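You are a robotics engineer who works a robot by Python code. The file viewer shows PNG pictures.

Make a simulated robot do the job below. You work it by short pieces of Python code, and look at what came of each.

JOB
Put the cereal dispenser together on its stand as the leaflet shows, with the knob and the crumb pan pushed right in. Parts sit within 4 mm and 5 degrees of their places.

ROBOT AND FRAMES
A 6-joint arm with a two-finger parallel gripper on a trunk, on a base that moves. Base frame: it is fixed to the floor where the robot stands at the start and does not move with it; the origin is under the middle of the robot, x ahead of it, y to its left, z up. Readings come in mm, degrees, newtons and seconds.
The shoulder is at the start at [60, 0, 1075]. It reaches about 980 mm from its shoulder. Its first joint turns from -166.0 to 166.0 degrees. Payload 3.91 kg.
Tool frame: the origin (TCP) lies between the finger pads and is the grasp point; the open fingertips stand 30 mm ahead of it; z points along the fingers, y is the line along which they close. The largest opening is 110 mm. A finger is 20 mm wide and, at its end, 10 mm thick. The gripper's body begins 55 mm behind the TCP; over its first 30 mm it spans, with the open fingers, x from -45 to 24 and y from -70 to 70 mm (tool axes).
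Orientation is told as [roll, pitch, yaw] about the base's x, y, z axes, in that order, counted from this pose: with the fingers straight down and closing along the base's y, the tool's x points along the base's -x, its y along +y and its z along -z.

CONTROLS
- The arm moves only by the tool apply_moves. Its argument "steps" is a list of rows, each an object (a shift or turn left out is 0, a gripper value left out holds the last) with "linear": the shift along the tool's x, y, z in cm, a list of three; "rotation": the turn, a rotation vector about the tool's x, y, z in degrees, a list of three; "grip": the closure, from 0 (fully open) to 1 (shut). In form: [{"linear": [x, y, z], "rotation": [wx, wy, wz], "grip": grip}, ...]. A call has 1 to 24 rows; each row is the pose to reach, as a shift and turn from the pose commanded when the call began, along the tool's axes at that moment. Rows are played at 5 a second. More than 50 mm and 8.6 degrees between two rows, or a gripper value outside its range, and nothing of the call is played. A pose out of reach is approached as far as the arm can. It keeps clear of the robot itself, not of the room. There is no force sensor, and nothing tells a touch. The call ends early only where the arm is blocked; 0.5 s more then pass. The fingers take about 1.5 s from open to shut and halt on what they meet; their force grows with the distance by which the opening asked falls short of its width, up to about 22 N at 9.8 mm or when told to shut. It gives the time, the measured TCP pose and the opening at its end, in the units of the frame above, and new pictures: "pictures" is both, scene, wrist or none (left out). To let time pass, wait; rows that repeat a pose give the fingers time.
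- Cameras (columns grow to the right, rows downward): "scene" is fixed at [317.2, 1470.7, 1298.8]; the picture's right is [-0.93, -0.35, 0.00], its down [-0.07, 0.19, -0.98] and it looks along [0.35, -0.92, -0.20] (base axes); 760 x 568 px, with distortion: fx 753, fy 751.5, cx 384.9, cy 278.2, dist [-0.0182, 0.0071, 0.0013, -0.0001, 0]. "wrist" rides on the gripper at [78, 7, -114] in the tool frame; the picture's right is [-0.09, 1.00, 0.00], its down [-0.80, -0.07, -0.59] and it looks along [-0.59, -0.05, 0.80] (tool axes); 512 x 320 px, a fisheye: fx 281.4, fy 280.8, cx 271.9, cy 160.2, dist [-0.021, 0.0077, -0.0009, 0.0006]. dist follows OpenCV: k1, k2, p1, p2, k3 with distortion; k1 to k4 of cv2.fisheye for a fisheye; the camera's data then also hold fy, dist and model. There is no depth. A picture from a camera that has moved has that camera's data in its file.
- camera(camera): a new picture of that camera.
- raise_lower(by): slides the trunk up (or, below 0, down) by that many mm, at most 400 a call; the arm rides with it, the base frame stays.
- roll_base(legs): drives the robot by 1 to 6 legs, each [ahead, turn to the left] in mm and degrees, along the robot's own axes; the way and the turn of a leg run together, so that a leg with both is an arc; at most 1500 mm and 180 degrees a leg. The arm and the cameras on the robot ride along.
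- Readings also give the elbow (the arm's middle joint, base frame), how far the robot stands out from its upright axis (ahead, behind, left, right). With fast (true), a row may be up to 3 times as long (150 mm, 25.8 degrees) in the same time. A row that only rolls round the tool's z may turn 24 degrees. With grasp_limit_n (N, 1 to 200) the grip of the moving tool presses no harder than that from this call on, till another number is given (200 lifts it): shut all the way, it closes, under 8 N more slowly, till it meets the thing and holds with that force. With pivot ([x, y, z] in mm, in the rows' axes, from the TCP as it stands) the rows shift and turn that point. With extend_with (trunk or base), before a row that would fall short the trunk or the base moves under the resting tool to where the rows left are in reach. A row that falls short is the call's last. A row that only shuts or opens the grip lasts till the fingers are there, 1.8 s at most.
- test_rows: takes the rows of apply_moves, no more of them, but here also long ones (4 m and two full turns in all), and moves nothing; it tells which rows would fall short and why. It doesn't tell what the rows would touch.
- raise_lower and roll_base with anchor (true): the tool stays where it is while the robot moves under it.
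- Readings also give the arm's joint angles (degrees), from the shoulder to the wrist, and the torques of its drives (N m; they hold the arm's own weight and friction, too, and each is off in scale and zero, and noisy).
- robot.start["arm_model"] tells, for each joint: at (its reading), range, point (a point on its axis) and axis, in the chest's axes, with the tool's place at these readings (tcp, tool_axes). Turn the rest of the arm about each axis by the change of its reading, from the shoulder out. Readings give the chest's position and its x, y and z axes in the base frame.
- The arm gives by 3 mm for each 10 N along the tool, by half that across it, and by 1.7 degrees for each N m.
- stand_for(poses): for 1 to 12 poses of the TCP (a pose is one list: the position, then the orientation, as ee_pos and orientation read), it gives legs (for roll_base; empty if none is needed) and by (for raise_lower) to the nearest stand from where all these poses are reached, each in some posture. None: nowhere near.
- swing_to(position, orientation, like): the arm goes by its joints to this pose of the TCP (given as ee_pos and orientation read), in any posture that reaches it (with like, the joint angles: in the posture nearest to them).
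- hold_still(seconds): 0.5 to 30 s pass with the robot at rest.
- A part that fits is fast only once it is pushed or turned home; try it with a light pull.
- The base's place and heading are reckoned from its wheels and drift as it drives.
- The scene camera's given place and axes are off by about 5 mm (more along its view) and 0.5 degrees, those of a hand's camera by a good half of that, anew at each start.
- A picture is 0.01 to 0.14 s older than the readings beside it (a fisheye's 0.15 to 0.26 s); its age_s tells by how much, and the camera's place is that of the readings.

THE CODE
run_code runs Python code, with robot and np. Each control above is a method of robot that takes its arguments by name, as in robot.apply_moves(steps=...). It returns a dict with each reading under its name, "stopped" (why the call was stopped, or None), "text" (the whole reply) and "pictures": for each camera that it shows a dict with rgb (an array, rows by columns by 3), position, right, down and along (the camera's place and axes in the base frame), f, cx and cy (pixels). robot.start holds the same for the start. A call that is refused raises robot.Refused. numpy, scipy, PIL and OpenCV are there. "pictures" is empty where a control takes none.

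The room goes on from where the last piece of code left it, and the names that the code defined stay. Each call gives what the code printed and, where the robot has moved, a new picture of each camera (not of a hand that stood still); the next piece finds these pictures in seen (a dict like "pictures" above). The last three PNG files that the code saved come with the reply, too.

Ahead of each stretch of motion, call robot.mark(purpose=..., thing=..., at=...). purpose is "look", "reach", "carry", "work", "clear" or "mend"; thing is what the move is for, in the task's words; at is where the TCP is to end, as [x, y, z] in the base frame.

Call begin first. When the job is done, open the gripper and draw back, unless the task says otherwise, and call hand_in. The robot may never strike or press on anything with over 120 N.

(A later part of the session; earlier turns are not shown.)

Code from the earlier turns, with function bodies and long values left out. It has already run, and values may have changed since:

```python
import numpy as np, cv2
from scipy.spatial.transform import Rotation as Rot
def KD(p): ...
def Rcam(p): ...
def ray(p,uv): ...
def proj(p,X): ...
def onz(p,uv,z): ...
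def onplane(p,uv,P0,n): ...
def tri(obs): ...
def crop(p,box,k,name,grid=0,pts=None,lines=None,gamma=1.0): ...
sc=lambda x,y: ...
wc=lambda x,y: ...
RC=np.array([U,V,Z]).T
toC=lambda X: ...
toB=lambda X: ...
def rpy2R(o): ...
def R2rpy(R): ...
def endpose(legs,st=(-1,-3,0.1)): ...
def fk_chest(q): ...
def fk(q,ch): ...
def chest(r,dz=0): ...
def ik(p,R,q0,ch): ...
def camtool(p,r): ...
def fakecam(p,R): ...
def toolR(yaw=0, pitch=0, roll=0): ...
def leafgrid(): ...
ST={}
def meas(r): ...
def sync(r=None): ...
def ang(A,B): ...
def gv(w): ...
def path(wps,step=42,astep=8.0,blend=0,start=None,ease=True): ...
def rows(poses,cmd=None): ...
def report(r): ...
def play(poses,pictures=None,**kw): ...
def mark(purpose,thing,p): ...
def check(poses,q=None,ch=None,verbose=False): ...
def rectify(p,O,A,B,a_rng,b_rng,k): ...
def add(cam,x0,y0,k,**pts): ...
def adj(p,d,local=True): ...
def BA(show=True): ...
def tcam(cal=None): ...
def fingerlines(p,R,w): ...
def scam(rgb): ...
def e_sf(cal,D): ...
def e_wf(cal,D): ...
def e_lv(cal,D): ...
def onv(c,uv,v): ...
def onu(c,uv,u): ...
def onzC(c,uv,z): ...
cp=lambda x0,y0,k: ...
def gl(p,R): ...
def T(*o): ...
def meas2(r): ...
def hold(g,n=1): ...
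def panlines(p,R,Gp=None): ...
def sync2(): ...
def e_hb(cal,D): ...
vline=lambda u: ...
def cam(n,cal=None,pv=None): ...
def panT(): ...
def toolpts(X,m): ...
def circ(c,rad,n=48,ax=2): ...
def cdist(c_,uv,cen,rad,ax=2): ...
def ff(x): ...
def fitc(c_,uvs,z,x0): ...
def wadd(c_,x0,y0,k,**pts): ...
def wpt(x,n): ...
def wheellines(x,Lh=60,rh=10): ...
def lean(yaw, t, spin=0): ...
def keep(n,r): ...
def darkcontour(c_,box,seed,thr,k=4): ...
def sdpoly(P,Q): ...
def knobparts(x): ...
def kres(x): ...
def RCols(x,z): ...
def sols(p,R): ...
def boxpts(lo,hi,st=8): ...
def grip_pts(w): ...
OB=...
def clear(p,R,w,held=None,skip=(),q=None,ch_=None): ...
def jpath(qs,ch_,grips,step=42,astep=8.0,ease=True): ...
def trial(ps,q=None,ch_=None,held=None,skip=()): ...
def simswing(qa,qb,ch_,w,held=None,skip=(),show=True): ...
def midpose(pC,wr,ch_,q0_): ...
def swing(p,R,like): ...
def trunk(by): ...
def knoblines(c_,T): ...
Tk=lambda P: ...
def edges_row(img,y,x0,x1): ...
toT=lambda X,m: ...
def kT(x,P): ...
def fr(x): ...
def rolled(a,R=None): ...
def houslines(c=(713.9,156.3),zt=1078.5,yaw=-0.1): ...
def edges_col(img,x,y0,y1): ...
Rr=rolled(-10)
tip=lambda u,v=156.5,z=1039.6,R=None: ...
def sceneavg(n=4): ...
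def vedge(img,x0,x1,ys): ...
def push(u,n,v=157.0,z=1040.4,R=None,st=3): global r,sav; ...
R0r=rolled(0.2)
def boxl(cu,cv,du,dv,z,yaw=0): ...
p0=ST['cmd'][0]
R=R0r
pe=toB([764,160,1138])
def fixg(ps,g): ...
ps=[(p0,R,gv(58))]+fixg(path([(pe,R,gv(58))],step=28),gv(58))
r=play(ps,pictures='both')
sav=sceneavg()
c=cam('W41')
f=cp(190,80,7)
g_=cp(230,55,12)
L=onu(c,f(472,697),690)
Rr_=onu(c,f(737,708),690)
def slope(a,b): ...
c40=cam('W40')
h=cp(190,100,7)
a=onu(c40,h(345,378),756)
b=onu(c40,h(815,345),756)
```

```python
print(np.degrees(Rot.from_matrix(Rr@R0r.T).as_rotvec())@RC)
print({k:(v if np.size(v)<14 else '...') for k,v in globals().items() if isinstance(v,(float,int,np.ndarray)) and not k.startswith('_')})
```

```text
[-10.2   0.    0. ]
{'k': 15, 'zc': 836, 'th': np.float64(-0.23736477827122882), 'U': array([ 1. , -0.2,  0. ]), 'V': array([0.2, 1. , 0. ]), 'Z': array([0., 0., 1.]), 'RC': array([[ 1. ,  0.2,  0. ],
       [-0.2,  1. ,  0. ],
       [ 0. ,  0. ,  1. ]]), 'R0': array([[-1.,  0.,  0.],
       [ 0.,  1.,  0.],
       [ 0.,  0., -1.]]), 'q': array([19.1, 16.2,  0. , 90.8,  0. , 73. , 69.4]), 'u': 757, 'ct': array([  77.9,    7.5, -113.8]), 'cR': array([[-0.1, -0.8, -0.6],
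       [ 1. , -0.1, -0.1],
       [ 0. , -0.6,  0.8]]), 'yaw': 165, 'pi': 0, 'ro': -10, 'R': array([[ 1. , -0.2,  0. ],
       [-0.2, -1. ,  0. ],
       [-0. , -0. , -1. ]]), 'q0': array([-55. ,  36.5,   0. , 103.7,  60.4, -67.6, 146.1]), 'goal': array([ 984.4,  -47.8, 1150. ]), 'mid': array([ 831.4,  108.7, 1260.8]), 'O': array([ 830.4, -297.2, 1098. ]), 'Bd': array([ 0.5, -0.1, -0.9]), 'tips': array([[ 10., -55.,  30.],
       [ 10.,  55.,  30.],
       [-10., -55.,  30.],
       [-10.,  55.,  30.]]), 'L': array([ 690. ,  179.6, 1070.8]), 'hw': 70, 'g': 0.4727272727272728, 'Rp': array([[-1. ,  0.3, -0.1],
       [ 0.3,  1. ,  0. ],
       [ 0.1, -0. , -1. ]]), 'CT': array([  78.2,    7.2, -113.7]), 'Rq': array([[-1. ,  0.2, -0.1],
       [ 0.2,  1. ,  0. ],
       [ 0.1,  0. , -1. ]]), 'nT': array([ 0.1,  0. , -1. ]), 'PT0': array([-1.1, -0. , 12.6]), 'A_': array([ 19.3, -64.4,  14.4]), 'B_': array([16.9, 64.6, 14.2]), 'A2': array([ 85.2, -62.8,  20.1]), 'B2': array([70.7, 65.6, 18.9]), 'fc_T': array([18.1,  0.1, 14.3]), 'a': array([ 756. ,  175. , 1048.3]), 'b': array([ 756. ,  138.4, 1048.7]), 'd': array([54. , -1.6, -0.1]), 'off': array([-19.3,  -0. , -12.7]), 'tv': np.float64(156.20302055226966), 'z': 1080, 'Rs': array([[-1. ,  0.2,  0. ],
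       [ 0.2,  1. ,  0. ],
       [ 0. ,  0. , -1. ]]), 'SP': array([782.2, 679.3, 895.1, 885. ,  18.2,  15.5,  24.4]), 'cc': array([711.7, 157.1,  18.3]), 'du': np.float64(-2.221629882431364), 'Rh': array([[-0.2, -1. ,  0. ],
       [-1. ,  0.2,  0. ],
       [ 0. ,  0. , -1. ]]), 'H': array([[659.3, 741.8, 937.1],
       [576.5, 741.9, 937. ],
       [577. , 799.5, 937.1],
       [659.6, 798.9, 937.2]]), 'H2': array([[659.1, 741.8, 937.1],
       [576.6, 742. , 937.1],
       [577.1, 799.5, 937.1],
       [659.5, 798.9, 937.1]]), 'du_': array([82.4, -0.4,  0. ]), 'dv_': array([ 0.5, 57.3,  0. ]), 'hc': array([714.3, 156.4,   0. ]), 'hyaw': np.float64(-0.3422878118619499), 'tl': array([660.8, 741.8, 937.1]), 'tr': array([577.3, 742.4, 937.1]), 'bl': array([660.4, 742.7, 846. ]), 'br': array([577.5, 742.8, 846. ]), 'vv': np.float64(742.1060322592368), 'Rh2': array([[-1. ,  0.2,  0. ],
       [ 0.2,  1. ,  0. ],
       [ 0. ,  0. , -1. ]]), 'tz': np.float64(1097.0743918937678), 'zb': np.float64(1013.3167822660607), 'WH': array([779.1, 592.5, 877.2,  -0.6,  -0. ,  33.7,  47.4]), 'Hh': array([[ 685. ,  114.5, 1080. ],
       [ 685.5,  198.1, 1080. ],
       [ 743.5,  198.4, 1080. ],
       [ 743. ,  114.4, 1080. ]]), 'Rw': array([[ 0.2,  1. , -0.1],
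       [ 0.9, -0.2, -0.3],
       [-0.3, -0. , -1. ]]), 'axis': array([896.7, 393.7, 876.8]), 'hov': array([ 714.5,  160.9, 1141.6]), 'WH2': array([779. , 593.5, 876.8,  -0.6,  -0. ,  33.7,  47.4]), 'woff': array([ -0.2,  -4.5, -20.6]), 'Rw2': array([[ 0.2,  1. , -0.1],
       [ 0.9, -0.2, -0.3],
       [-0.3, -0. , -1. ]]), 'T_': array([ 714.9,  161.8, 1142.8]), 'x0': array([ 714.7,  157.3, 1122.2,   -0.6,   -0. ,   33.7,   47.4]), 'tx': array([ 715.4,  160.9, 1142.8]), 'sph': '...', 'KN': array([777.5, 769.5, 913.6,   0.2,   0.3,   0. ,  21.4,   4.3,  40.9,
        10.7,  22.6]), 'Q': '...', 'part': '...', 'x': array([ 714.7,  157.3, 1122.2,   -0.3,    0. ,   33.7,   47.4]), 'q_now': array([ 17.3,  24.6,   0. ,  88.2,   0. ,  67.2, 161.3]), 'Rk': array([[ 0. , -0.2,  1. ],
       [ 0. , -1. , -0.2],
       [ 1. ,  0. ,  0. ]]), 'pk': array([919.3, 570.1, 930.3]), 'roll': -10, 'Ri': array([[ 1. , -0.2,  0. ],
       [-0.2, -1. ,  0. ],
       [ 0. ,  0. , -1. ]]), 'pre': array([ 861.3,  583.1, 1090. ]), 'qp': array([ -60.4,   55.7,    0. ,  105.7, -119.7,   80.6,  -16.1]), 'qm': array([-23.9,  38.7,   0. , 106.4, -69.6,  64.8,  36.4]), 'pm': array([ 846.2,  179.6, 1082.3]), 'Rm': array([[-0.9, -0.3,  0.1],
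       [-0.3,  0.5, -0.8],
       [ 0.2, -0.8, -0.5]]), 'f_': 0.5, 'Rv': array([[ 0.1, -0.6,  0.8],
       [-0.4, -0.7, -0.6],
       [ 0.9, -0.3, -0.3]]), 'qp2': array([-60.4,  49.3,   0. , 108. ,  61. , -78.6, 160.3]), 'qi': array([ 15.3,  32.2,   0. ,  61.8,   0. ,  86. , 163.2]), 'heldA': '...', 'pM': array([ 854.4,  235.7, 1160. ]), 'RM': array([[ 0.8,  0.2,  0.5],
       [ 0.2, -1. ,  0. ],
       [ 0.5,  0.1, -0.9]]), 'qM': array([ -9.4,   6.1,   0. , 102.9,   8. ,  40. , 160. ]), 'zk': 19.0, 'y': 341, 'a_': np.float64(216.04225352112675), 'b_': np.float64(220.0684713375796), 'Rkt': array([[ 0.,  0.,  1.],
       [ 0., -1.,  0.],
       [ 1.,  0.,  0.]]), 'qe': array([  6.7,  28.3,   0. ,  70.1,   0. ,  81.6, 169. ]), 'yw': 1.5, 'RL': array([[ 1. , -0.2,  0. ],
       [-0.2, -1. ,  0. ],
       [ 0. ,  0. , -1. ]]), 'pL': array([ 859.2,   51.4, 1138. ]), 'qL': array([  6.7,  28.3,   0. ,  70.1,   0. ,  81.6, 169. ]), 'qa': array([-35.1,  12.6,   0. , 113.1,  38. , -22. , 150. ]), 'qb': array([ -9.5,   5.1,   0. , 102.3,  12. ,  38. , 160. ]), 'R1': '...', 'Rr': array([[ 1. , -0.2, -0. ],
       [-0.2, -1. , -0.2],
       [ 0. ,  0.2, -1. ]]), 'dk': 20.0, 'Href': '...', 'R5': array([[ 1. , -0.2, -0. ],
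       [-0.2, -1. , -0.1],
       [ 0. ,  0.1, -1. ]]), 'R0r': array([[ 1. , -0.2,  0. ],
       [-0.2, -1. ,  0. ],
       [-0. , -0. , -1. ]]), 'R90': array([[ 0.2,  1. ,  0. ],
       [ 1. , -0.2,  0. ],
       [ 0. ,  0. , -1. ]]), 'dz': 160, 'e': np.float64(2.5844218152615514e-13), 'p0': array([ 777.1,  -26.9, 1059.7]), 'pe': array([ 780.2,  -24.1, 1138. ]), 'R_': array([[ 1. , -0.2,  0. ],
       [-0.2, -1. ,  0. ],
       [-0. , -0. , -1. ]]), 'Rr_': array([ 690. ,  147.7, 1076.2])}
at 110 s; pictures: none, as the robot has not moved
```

```python
OB['knob']=([742,133,1018],[776,180,1064])
rl=ST['last']; q_now=np.array(rl['joint angles']); ch=chest(rl)
Rhp=toolR(-90.3)
ph=toB([680.5,482.8,1066])
ps=path([(toB([700,400,1112]),toolR(-112),gv(36)),(ph,Rhp,gv(30))],blend=70,step=45)
for p,R_,g in ps: print(toC(p),round(g,2))
trial(ps)
mark('reach','hopper',toB([680.5,482.8,1007]))
r=play(ps,pictures='both'); keep('42',r)
c=cam('W42')
def hoplines(cu=737.4,cv=482.7,zt=1021.7,yaw=-0.3):
    return boxl(cu,cv,118.7,141.7,zt,yaw)+boxl(cu,cv,66,92,zt-160.2,yaw)
crop(c,(130,20,490,215),3,'a.png',gamma=0.8,lines=[np.array(l) for l in hoplines()])
```

```text
[ 760.5  173.2 1136.6] 0.48
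[ 753.5  199.5 1133.7] 0.51
[ 746.4  225.9 1130.9] 0.53
[ 739.4  252.3 1128. ] 0.55
[ 732.4  278.6 1125.1] 0.57
[ 725.3  305.  1122.3] 0.59
[ 718.3  331.4 1119.4] 0.62
[ 711.6  356.8 1116. ] 0.64
[ 705.4  380.3 1111.4] 0.66
[ 698.4  407.9 1103.6] 0.68
[ 690.6  439.9 1089.8] 0.7
[ 683.9  468.5 1073.9] 0.72
[ 680.5  482.8 1066. ] 0.73
rows 13 jump 5.0 err 0.0 min j6 63 max j7 159 clear ('hopper', 14.0) end [-19.6  12.5   0.  104.8  -0.   62.6 108.5]
t 113.8 stopped None tcpC [ 677.1  485.5 1068.3] err [-3.4  2.7  2.3] rerr [-0.1, 0.2, 0.2] w 30.0 q [-20.0, 12.2, 0.0, 105.0, 0.0, 63.0, 108.8] tq [0.3, -14.12, -0.11, -7.6, 0.03, -0.05, -0.11]
at 114 s; pictures: scene, wrist, a.png
```

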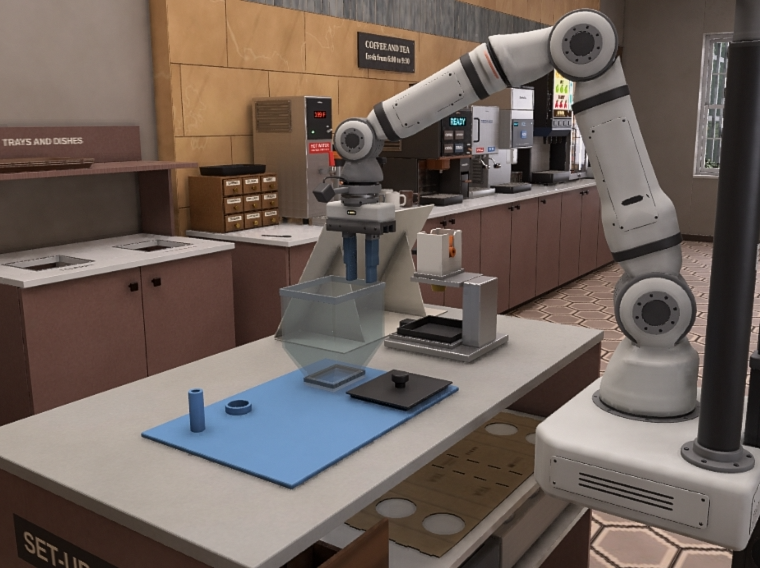

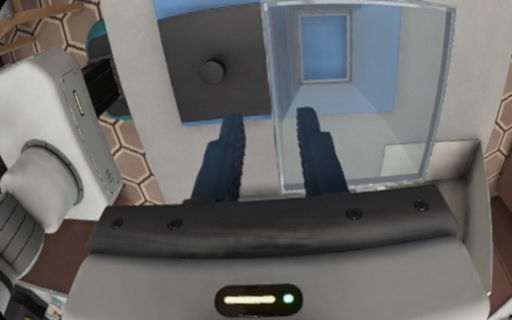

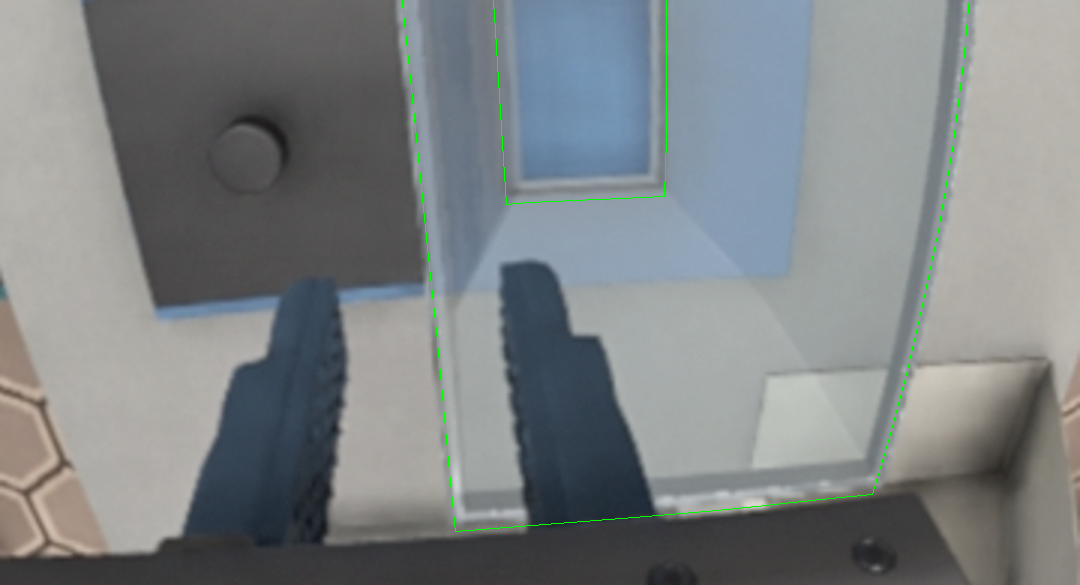

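```python
crop(c,(255,0,375,100),9,'a.png',gamma=0.9,grid=10)
crop(c,(245,90,325,205),8,'b.png',gamma=0.9,grid=10)
crop(c,(150,0,290,135),7,'c.png',gamma=0.6,grid=10)
print(toC(c['position']))
```

```text
[ 685.6  566.4 1181.8]
at 114 s; pictures: a.png, b.png, c.png
```

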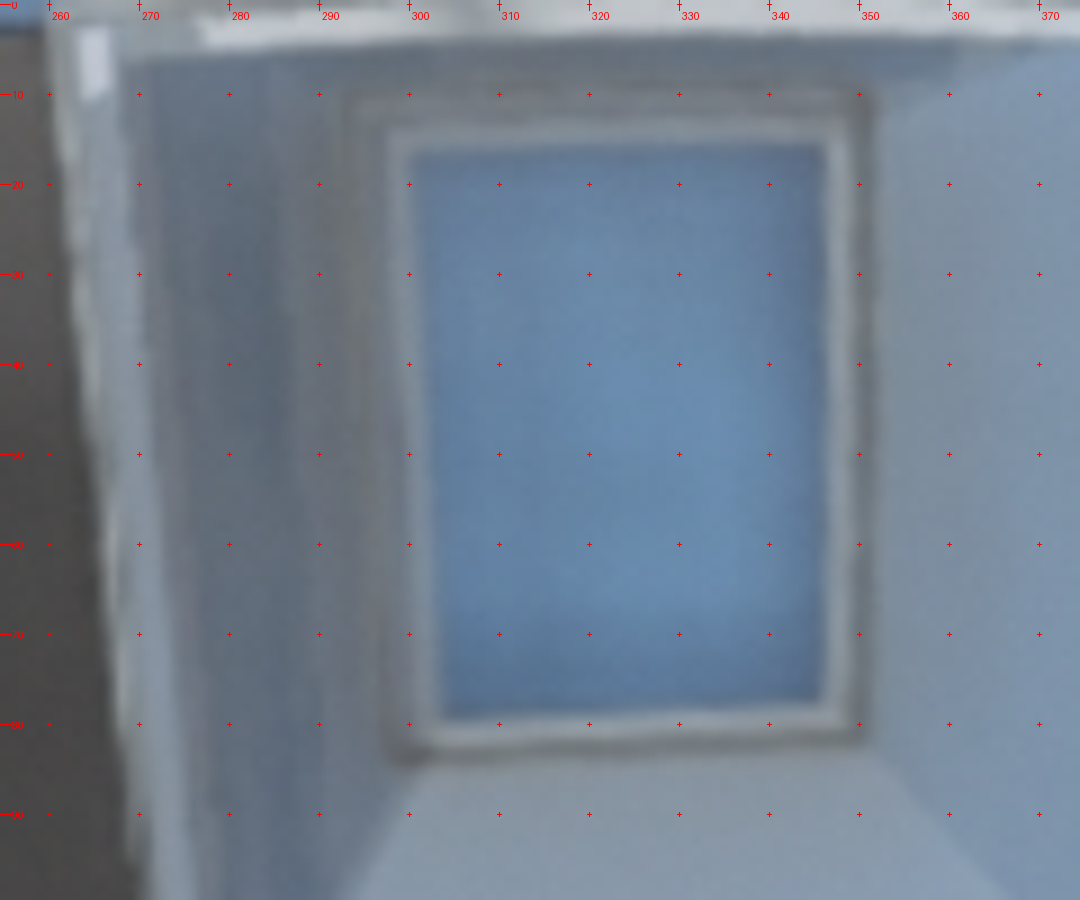

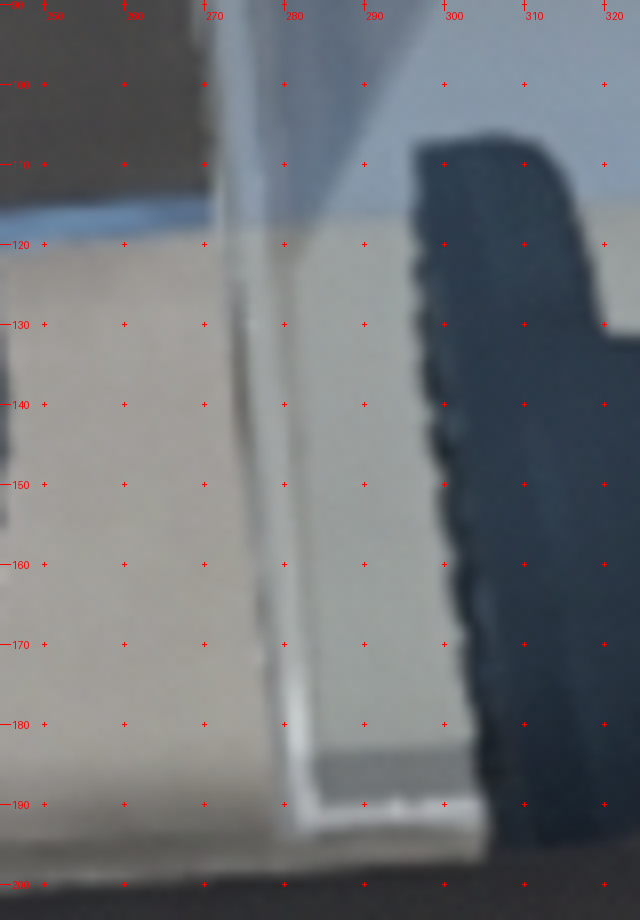

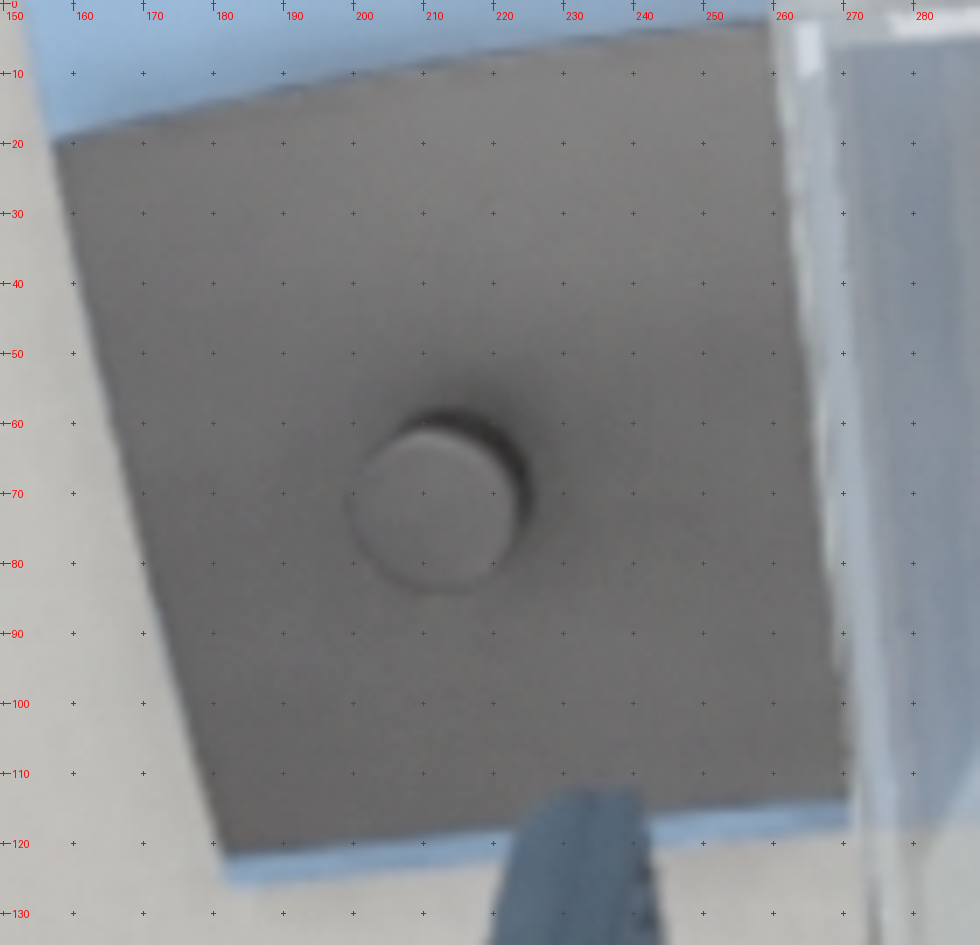

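```python
fa=cp(255,0,9); fb=cp(245,90,8); fc=cp(150,0,7)
for zt in [1021.7,1025]:
    print('outer',[np.round(onzC(c,p,zt),1).tolist() for p in [fa(48,50),fa(70,300),fa(100,600),fa(135,850),fb(262,600),fb(284,838)]])
    print('inner',[np.round(onzC(c,p,zt),1).tolist() for p in [fa(118,70),fa(142,300),fa(168,600),fa(193,850),fb(298,600),fb(318,810)]])
for zf in [861.5,865]:
    print('foot outer',[np.round(onzC(c,fa(*p),zf),1).tolist() for p in [(345,92),(878,88),(872,748),(388,772)]])
    print('foot inner',[np.round(onzC(c,fa(*p),zf),1).tolist() for p in [(410,150),(827,142),(822,703),(443,722)]])
print('lid',[np.round(onzC(c,fc(*p),860),1).tolist() for p in [(52,140),(222,857),(765,17),(848,800)]], onzC(c,fc(432,510),884))
```

```text
outer [[677.2, 554.1, 1021.7], [676.8, 537.6, 1021.7], [676.6, 517.2, 1021.7], [677.0, 499.0, 1021.7], [677.1, 444.2, 1021.7], [676.8, 414.7, 1021.7]]
inner [[681.3, 552.3, 1021.7], [681.3, 537.2, 1021.7], [681.0, 516.8, 1021.7], [681.0, 498.6, 1021.7], [680.3, 443.9, 1021.7], [680.4, 418.2, 1021.7]]
outer [[677.4, 554.3, 1025.0], [677.0, 538.2, 1025.0], [676.7, 518.2, 1025.0], [677.2, 500.4, 1025.0], [677.3, 446.8, 1025.0], [677.0, 417.9, 1025.0]]
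inner [[681.4, 552.6, 1025.0], [681.4, 537.8, 1025.0], [681.1, 517.8, 1025.0], [681.1, 500.0, 1025.0], [680.4, 446.5, 1025.0], [680.5, 421.2, 1025.0]]
foot outer [[704.3, 533.0, 861.5], [771.2, 531.8, 861.5], [770.6, 439.9, 861.5], [703.6, 440.1, 861.5]]
foot inner [[711.7, 525.0, 861.5], [764.4, 524.5, 861.5], [763.4, 446.8, 861.5], [711.4, 446.8, 861.5]]
foot outer [[704.1, 533.4, 865.0], [770.3, 532.1, 865.0], [769.7, 441.3, 865.0], [703.4, 441.4, 865.0]]
foot inner [[711.4, 525.5, 865.0], [763.5, 525.0, 865.0], [762.5, 448.1, 865.0], [711.1, 448.1, 865.0]]
lid [[547.4, 545.9, 860.0], [546.1, 404.6, 860.0], [668.0, 545.4, 860.0], [667.1, 403.1, 860.0]] [607.6 475.  884. ]
at 114 s; pictures: none, as the robot has not moved
```

```python
sync2()
Rhp=toolR(-90.3)
pg=toB([679.4,485.3,1006])
mark('reach','hopper',pg)
ps=path([(pg,Rhp,gv(22))],step=28)
ps.append((pg,Rhp,1.0))
r=play(ps,pictures='both'); keep('43',r)
c=cam('W43'); crop(c,(200,0,420,205),4.5,'a.png',gamma=0.9,grid=10)
sav=sceneavg(); crop(sav,(265,250,405,402),6,'b.png',gamma=0.9,grid=10)
```

```text
sync [ 676.9  485.9 1068. ] d [-3.6  3.1  2. ] rerr [0.01, 0.17, 0.14]
t 115.7 stopped None tcpC [ 678.1  482.1 1005.3] err [-1.3 -3.2 -0.7] rerr [-0.1, 0.1, -0.0] w 3.2 q [-19.7, 16.2, 0.0, 110.3, 0.0, 53.5, 108.4] tq [0.31, -14.74, -0.31, -6.8, 0.09, 0.21, -0.13]
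Traceback (most recent call last):
  File "code96", line 8, in <module>
    c=cam('W43'); crop(c,(200,0,420,205),4.5,'a.png',gamma=0.9,grid=10)
                  ~~~~^^^^^^^^^^^^^^^^^^^^^^^^^^^^^^^^^^^^^^^^^^^^^^^^^
TypeError: 'float' object cannot be interpreted as an integer
at 116 s; pictures: scene, wrist
```

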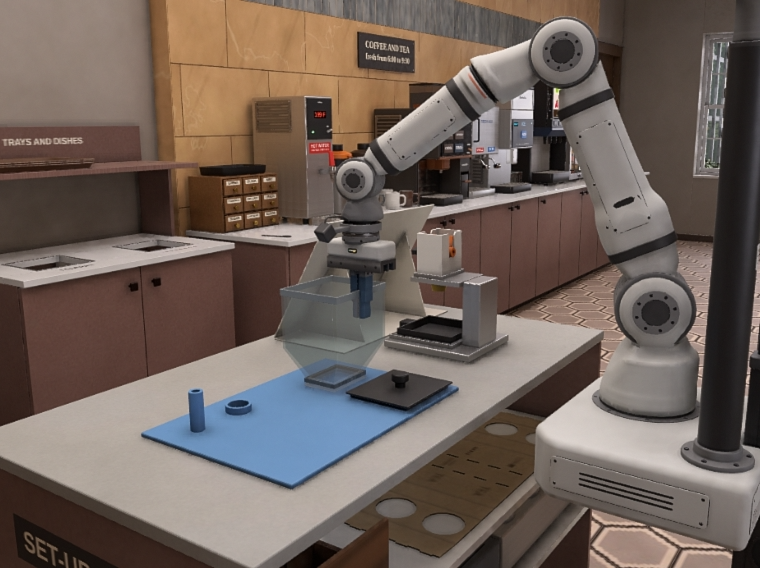

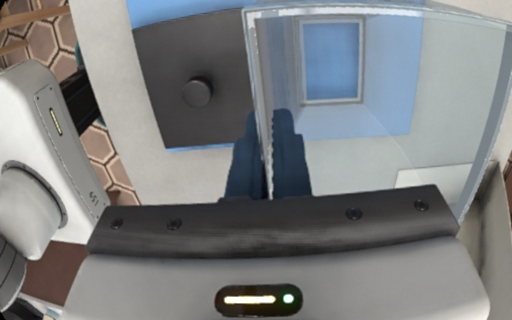

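```python
c=cam('W43'); crop(c,(275,0,385,115),9,'a.png',gamma=0.9,grid=10)
sav=sceneavg(); crop(sav,(265,250,405,402),6,'b.png',gamma=0.9,grid=10)
crop(c,(215,0,325,205),5,'c.png',gamma=0.8,grid=10)
Sgrip=sav
```

```text
at 116 s; pictures: a.png, b.png, c.png
```

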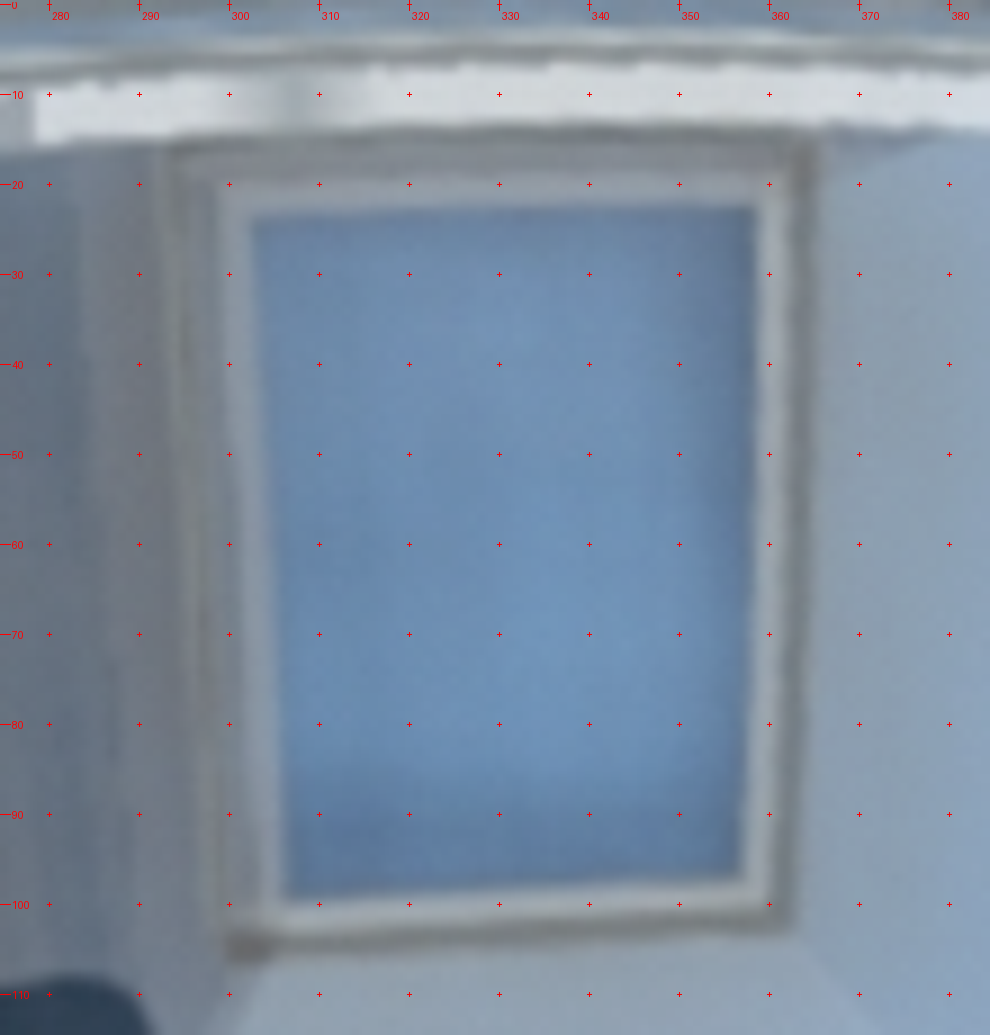

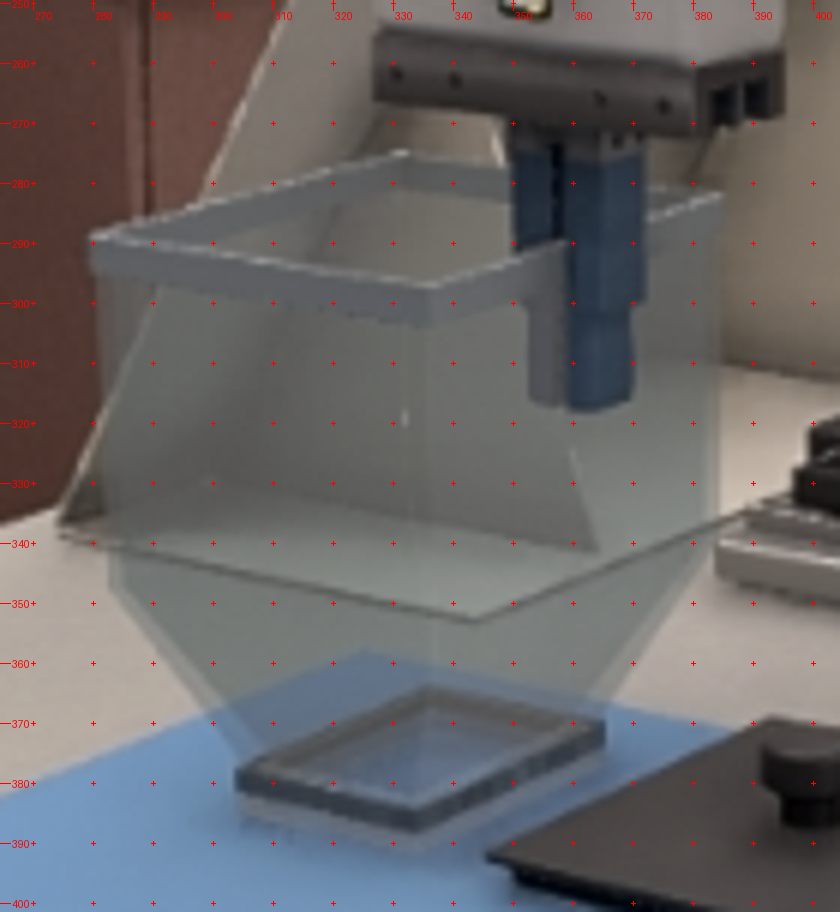

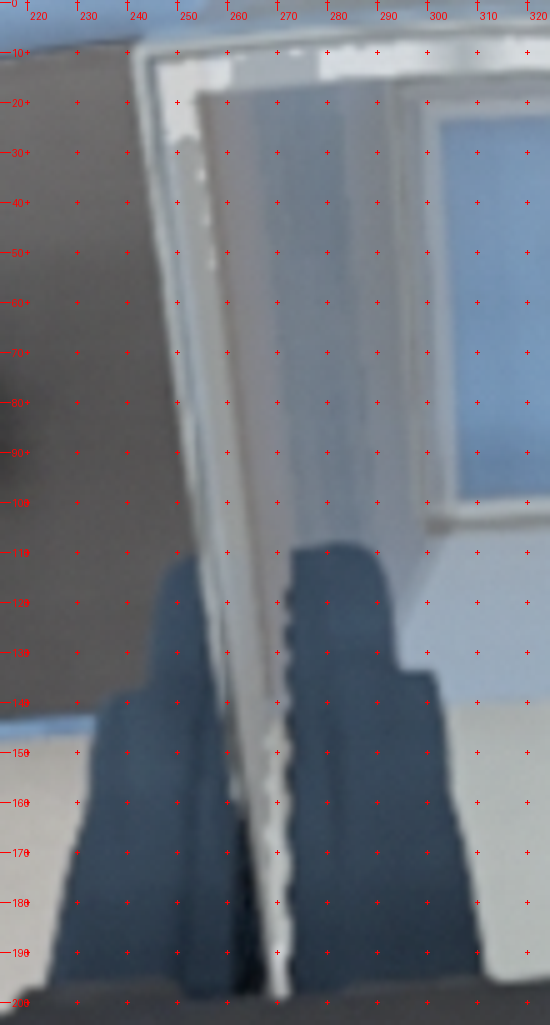

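```python
fa=cp(275,0,9)
FI0=[fa(*p) for p in [(250,215),(757,205),(745,877),(285,902)]]
FO0=[fa(*p) for p in [(165,145),(820,130),(797,932),(222,966)]]
print('inner',[np.round(onzC(c,p,861.5),1).tolist() for p in FI0]); print('outer',[np.round(onzC(c,p,861.5),1).tolist() for p in FO0])
m43=meas2(r); print(toC(m43[0]))
mark('carry','hopper',toB([655,156.3,1232]))
p1=ST['cmd'][0]+np.array([0,0,70.])
ps=path([(p1,Rhp,1.0)],step=25)
r=play(ps,pictures='both'); keep('44',r)
c=cam('W44'); crop(c,(275,0,385,115),9,'a.png',gamma=0.9,grid=10)
sav=sceneavg(); crop(sav,(265,210,405,402),5,'b.png',gamma=0.9,grid=10)
```

```text
inner [[710.9, 523.1, 861.5], [763.3, 522.9, 861.5], [763.5, 445.6, 861.5], [710.5, 445.6, 861.5]]
outer [[703.0, 531.0, 861.5], [770.1, 531.1, 861.5], [770.2, 438.3, 861.5], [703.1, 438.2, 861.5]]
[ 678.8  482.8 1004.6]
t 117.3 stopped None tcpC [ 678.5  483.2 1074.7] err [-0.9 -2.1 -1.3] rerr [0.0, 0.2, 0.2] w 3.2 q [-19.7, 12.1, 0.0, 104.0, -0.1, 64.0, 108.5] tq [0.76, -14.92, -0.09, -9.47, 0.09, -0.15, -0.18]
at 117 s; pictures: scene, wrist, a.png, b.png
```

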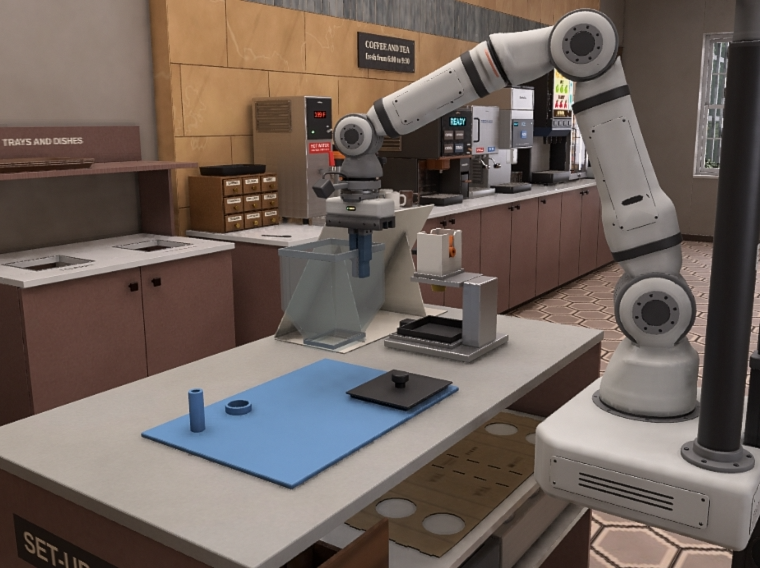

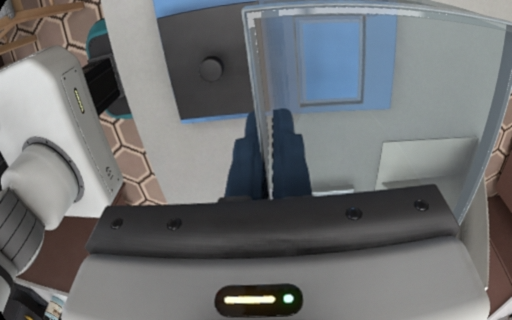

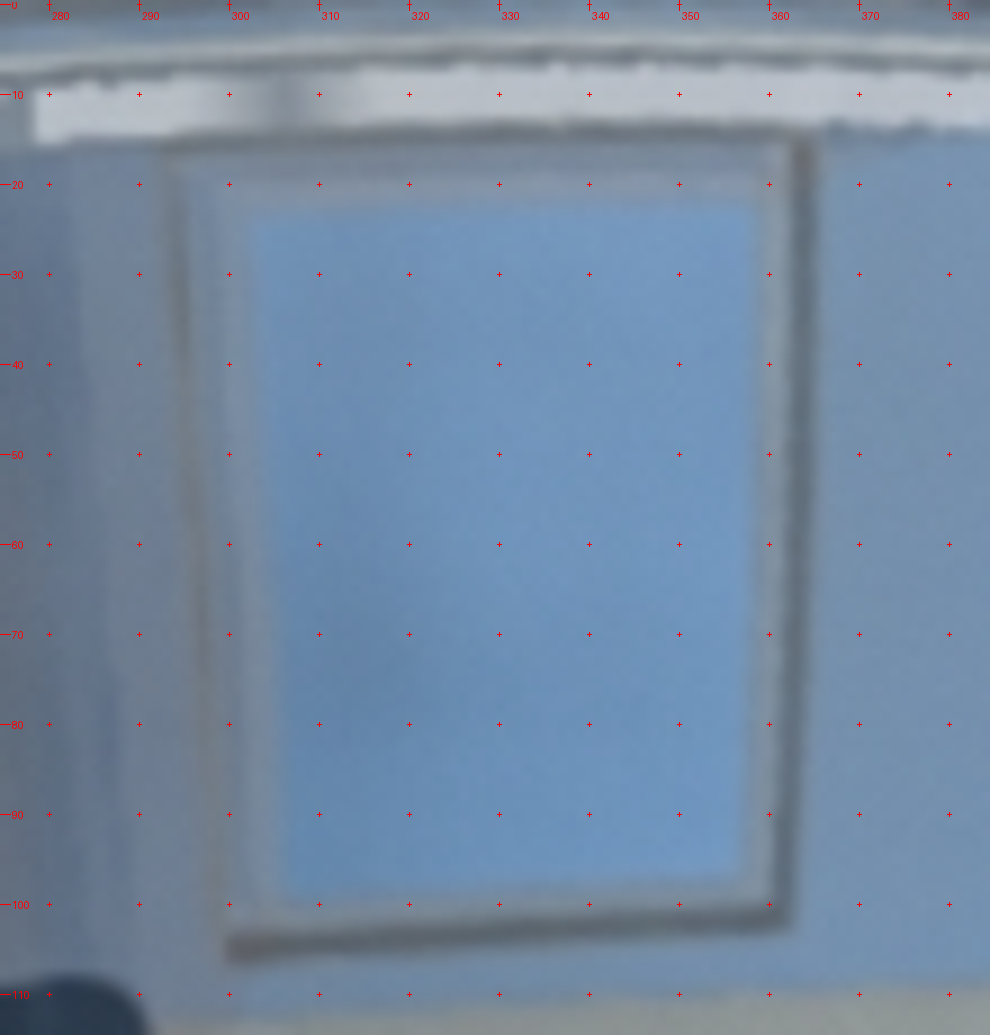

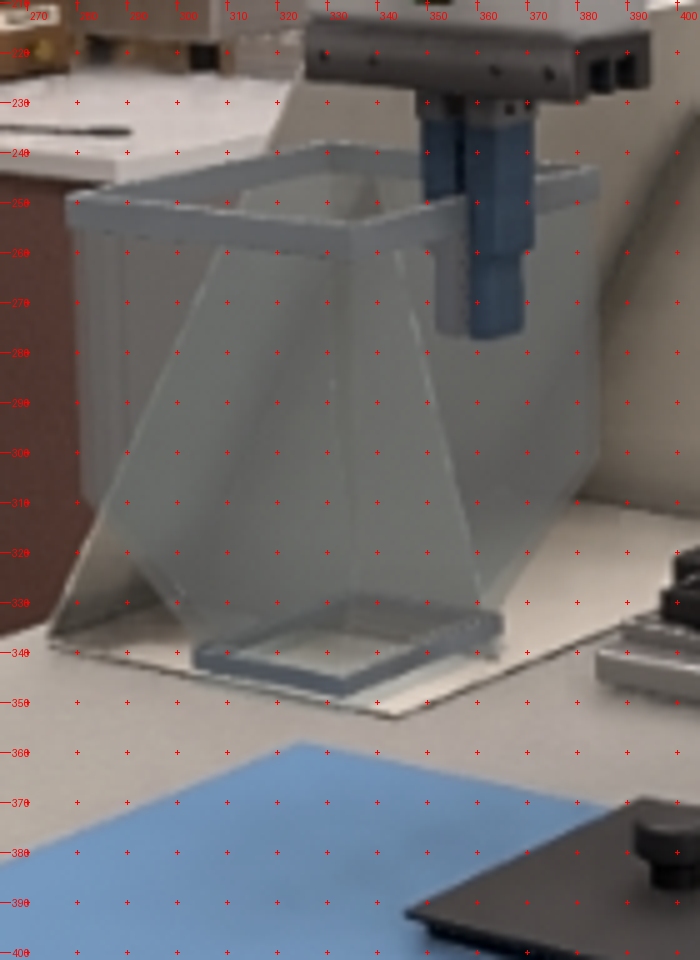

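```python
rl=ST['last']; q_now=np.array(rl['joint angles']); ch=chest(rl)
Rhq=toolR(-90.5)
hv=toB([656,154.8,1262])
ps=path([(toB([670,400,1285]),Rhp,1.0),(hv,Rhq,1.0)],blend=120,step=40)
for p,R_,g in ps: print(toC(p))
# hopper outline in tool frame
HP=np.array([[736.9+a*du/2,484.4+b*dv/2,z] for du,dv,z in[(67,93,846),(67,93,862),(119,142,920),(119,142,1022)] for a in np.linspace(-1,1,5) for b in np.linspace(-1,1,5)])
heldH=(np.array([toB(x) for x in HP])-m43[0])@m43[1]
trial(ps,held=heldH,skip=('hopper','lid'))
r=play(ps,pictures='both'); keep('45',r)
c=cam('W45'); crop(c,(275,0,385,115),9,'a.png',gamma=0.9,grid=10)
sav=sceneavg(); crop(sav,(395,180,495,260),11,'b.png',gamma=0.8,grid=10)
```

```text
[ 678.6  477.9 1094.2]
[ 676.9  463.  1130.6]
[ 675.3  448.1 1167.1]
[ 673.6  432.3 1202.1]
[ 671.9  412.2 1230.6]
[ 669.9  387.4 1252. ]
[ 668.   359.4 1266. ]
[ 666.   327.6 1273.4]
[ 663.8  291.7 1274.6]
[ 661.6  252.7 1271.2]
[ 659.4  213.5 1267.5]
[ 657.1  174.4 1263.8]
[ 656.   154.8 1262. ]
rows 13 jump 5.3 err 0.0 min j6 67 max j7 108 clear ('housing', 24.4) end [21.8  7.7  0.  80.4  0.  91.9 67.2]
t 120.4 stopped None tcpC [ 659.   152.4 1262.6] err [ 3.  -2.4  0.6] rerr [-0.2, -0.1, 0.2] w 3.2 q [21.9, 8.0, 0.0, 79.9, -0.2, 92.1, 66.9] tq [0.54, -14.63, -0.42, -9.38, 0.1, -0.28, -0.07]
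at 120 s; pictures: scene, wrist, a.png, b.png
```

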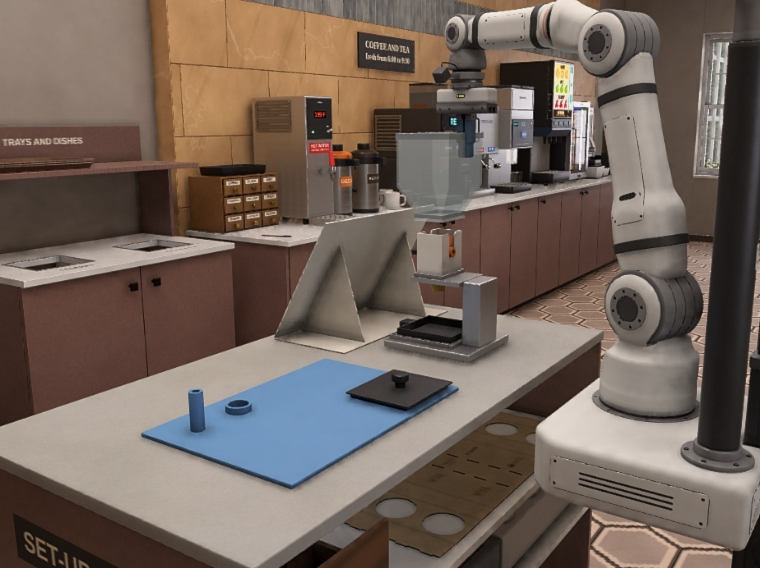

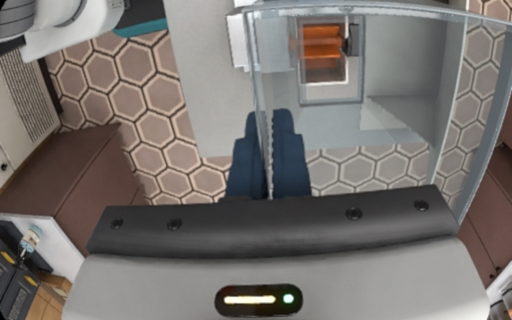

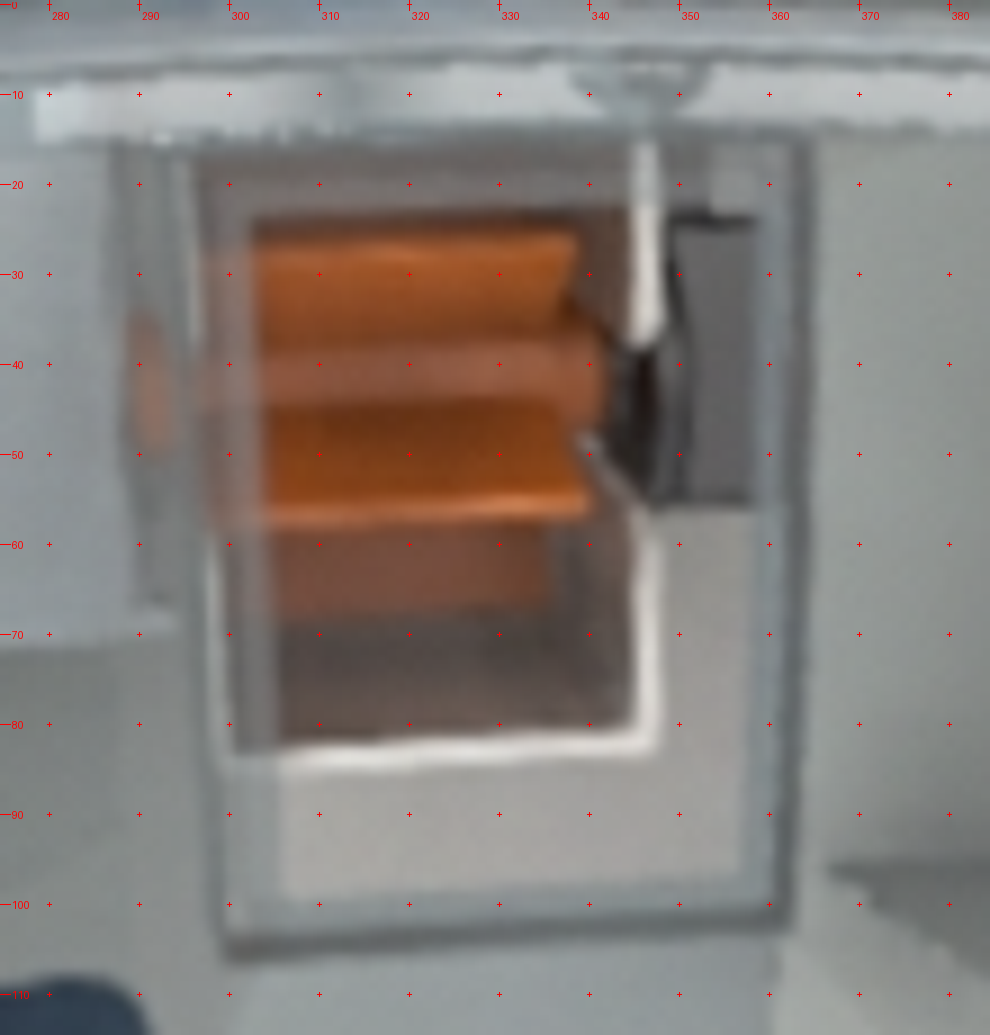

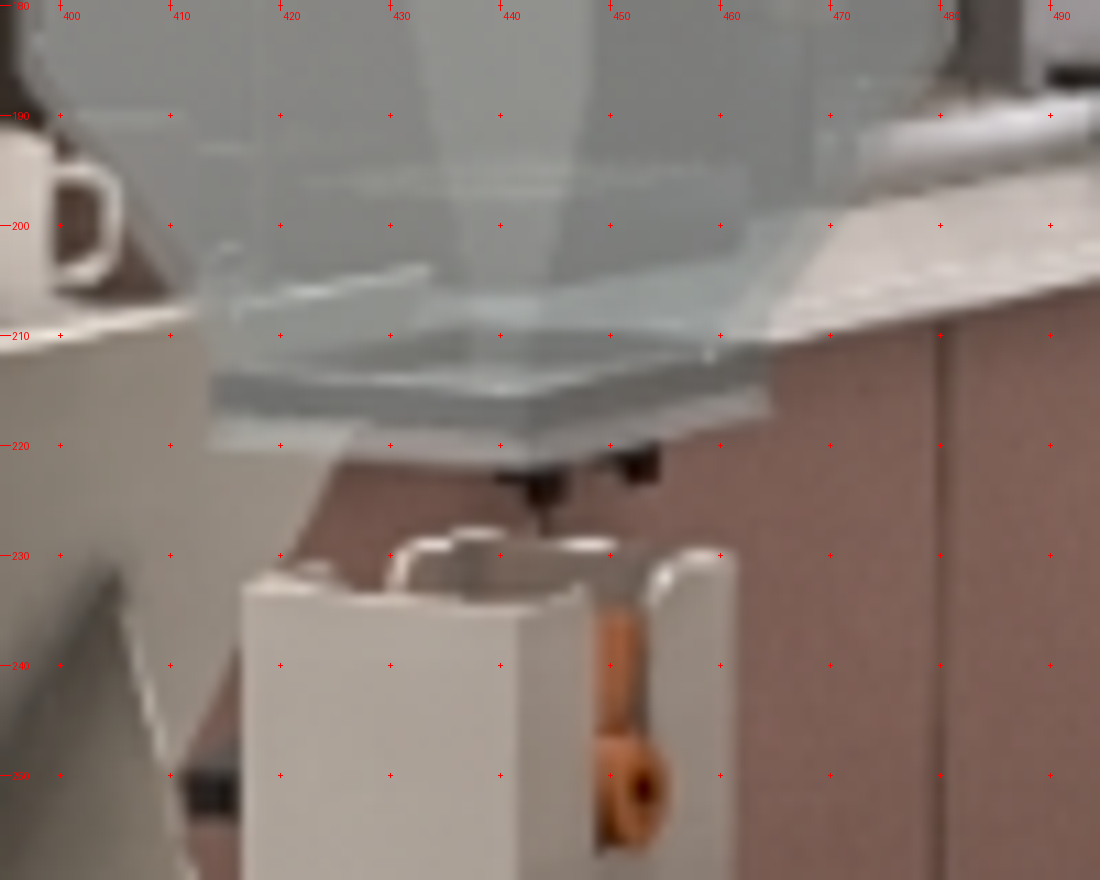

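```python
m45=meas2(r); print(toC(m45[0]),toC(c['position']))
from scipy.ndimage import map_coordinates
def prof(c,p0,p1,n=120,w=3):
    g=c['rgb'].astype(float).mean(2); p0=np.array(p0,float);p1=np.array(p1,float); t=np.linspace(0,1,n); d=(p1-p0)/np.linalg.norm(p1-p0); nrm=np.array([-d[1],d[0]])
    P=p0+t[:,None]*(p1-p0); v=np.mean([map_coordinates(g,[(P+o*nrm)[:,1],(P+o*nrm)[:,0]],order=3) for o in np.linspace(-w/2,w/2,5)],0)
    return P,v
def ridge(c,p0,p1):
    P,v=prof(c,p0,p1); b=max(v[0],v[-1]); i=v.argmax(); w=np.clip(v-(b+v[i])/2,0,None); return (P*w[:,None]).sum(0)/w.sum()
zh=toC(m45[0])[2]-143.1
print('hopper inner',[np.round(onzC(c,p,zh),1).tolist() for p in FI0]); print('outer',[np.round(onzC(c,p,zh),1).tolist() for p in FO0])
for zt in [1078,1081,1084]:
    print(zt,'front wall mid',[np.round(onzC(c,ridge(c,(342.5,y),(350,y)),zt)[:2],1).tolist() for y in [18,25,32,62,70,77]])
    print(zt,'right wall mid',[np.round(onzC(c,ridge(c,(x,78),(x,88)),zt)[:2],1).tolist() for x in [308,316,324,332,340]])
    print(zt,'rear wall mid',[np.round(onzC(c,ridge(c,(x-2.5,y),(x+2.5,y)),zt)[:2],1).tolist() for x,y in [(295,20),(295.5,28),(298,64),(298.5,72),(299,78)]])
S=scam(sav['rgb']); fs=cp(395,180,11)
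for nm,p,ax,val in [('skirt bot near',(535,470),'v',200),('hous near',(517,612),'v',198),('skirt left',(208,447),'v',200),('hous left',(243,590),'v',198),('skirt right',(772,415),'v',108),('hous right',(735,552),'v',114.6)]:
    print(nm,onv(S,fs(*p),val))
print(toC(S['position']))
```

```text
[ 658.   153.1 1262.4] [ 666.5  233.8 1376.1]
hopper inner [[689.3, 193.2, 1119.3], [741.7, 193.0, 1119.3], [741.9, 115.6, 1119.3], [689.0, 115.6, 1119.3]]
outer [[681.4, 201.0, 1119.3], [748.5, 201.2, 1119.3], [748.6, 108.3, 1119.3], [681.5, 108.2, 1119.3]]
1078 front wall mid [[740.1, 191.2], [740.0, 183.3], [740.0, 175.4], [740.4, 140.6], [740.1, 131.0], [740.4, 122.5]]
1078 right wall mid [[695.5, 115.9], [704.6, 115.9], [713.8, 116.2], [723.1, 116.0], [732.5, 116.1]]
1078 rear wall mid [[685.3, 190.8], [685.8, 182.0], [685.6, 141.0], [685.4, 131.5], [685.3, 124.3]]
1081 front wall mid [[739.4, 191.6], [739.3, 183.8], [739.3, 176.0], [739.6, 141.6], [739.4, 132.1], [739.6, 123.6]]
1081 right wall mid [[695.2, 117.0], [704.2, 117.1], [713.4, 117.4], [722.6, 117.2], [731.9, 117.2]]
1081 rear wall mid [[685.1, 191.3], [685.7, 182.5], [685.4, 141.9], [685.2, 132.6], [685.1, 125.4]]
1084 front wall mid [[738.6, 192.0], [738.5, 184.3], [738.5, 176.6], [738.9, 142.5], [738.7, 133.1], [738.9, 124.7]]
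1084 right wall mid [[694.9, 118.2], [703.9, 118.3], [712.9, 118.5], [722.0, 118.4], [731.2, 118.4]]
1084 rear wall mid [[684.9, 191.7], [685.5, 183.0], [685.2, 142.9], [685.0, 133.6], [684.9, 126.5]]
skirt bot near [ 681.   200.  1105.2]
hous near [ 685.6  198.  1078.8]
skirt left [ 750.1  200.  1104.7]
hous left [ 743.7  198.  1078.3]
skirt right [ 681.9  108.  1105.6]
hous right [ 685.8  114.6 1079.9]
[ -49.8 1492.3 1296.4]
at 120 s; pictures: none, as the robot has not moved
```

```python
sync2()
Rhq=toolR(-90.4)
p=toB([658-2.4,153.1+2.3,1241.5])
ps=path([(p,Rhq,1.0)],step=12)
r=play(ps,pictures='both'); keep('46',r)
c=cam('W46'); crop(c,(275,0,385,115),9,'a.png',gamma=0.9,grid=10)
sav=sceneavg(); crop(sav,(405,210,475,250),16,'b.png',gamma=0.8,grid=5)
m46=meas2(r); print(toC(m46[0]))
```

```text
sync [ 658.   153.1 1262.4] d [ 2.  -1.7  0.4] rerr [-0.1, -0.02, 0.22]
t 121.1 stopped None tcpC [ 654.5  154.9 1240. ] err [-1.1 -0.5 -1.5] rerr [-0.2, -0.1, 0.1] w 3.2 q [21.9, 7.1, 0.0, 84.5, -0.2, 88.5, 66.9] tq [0.27, -14.12, -0.26, -9.5, 0.21, -0.24, -0.08]
[ 654.6  155.  1239.6]
at 121 s; pictures: scene, wrist, a.png, b.png
```

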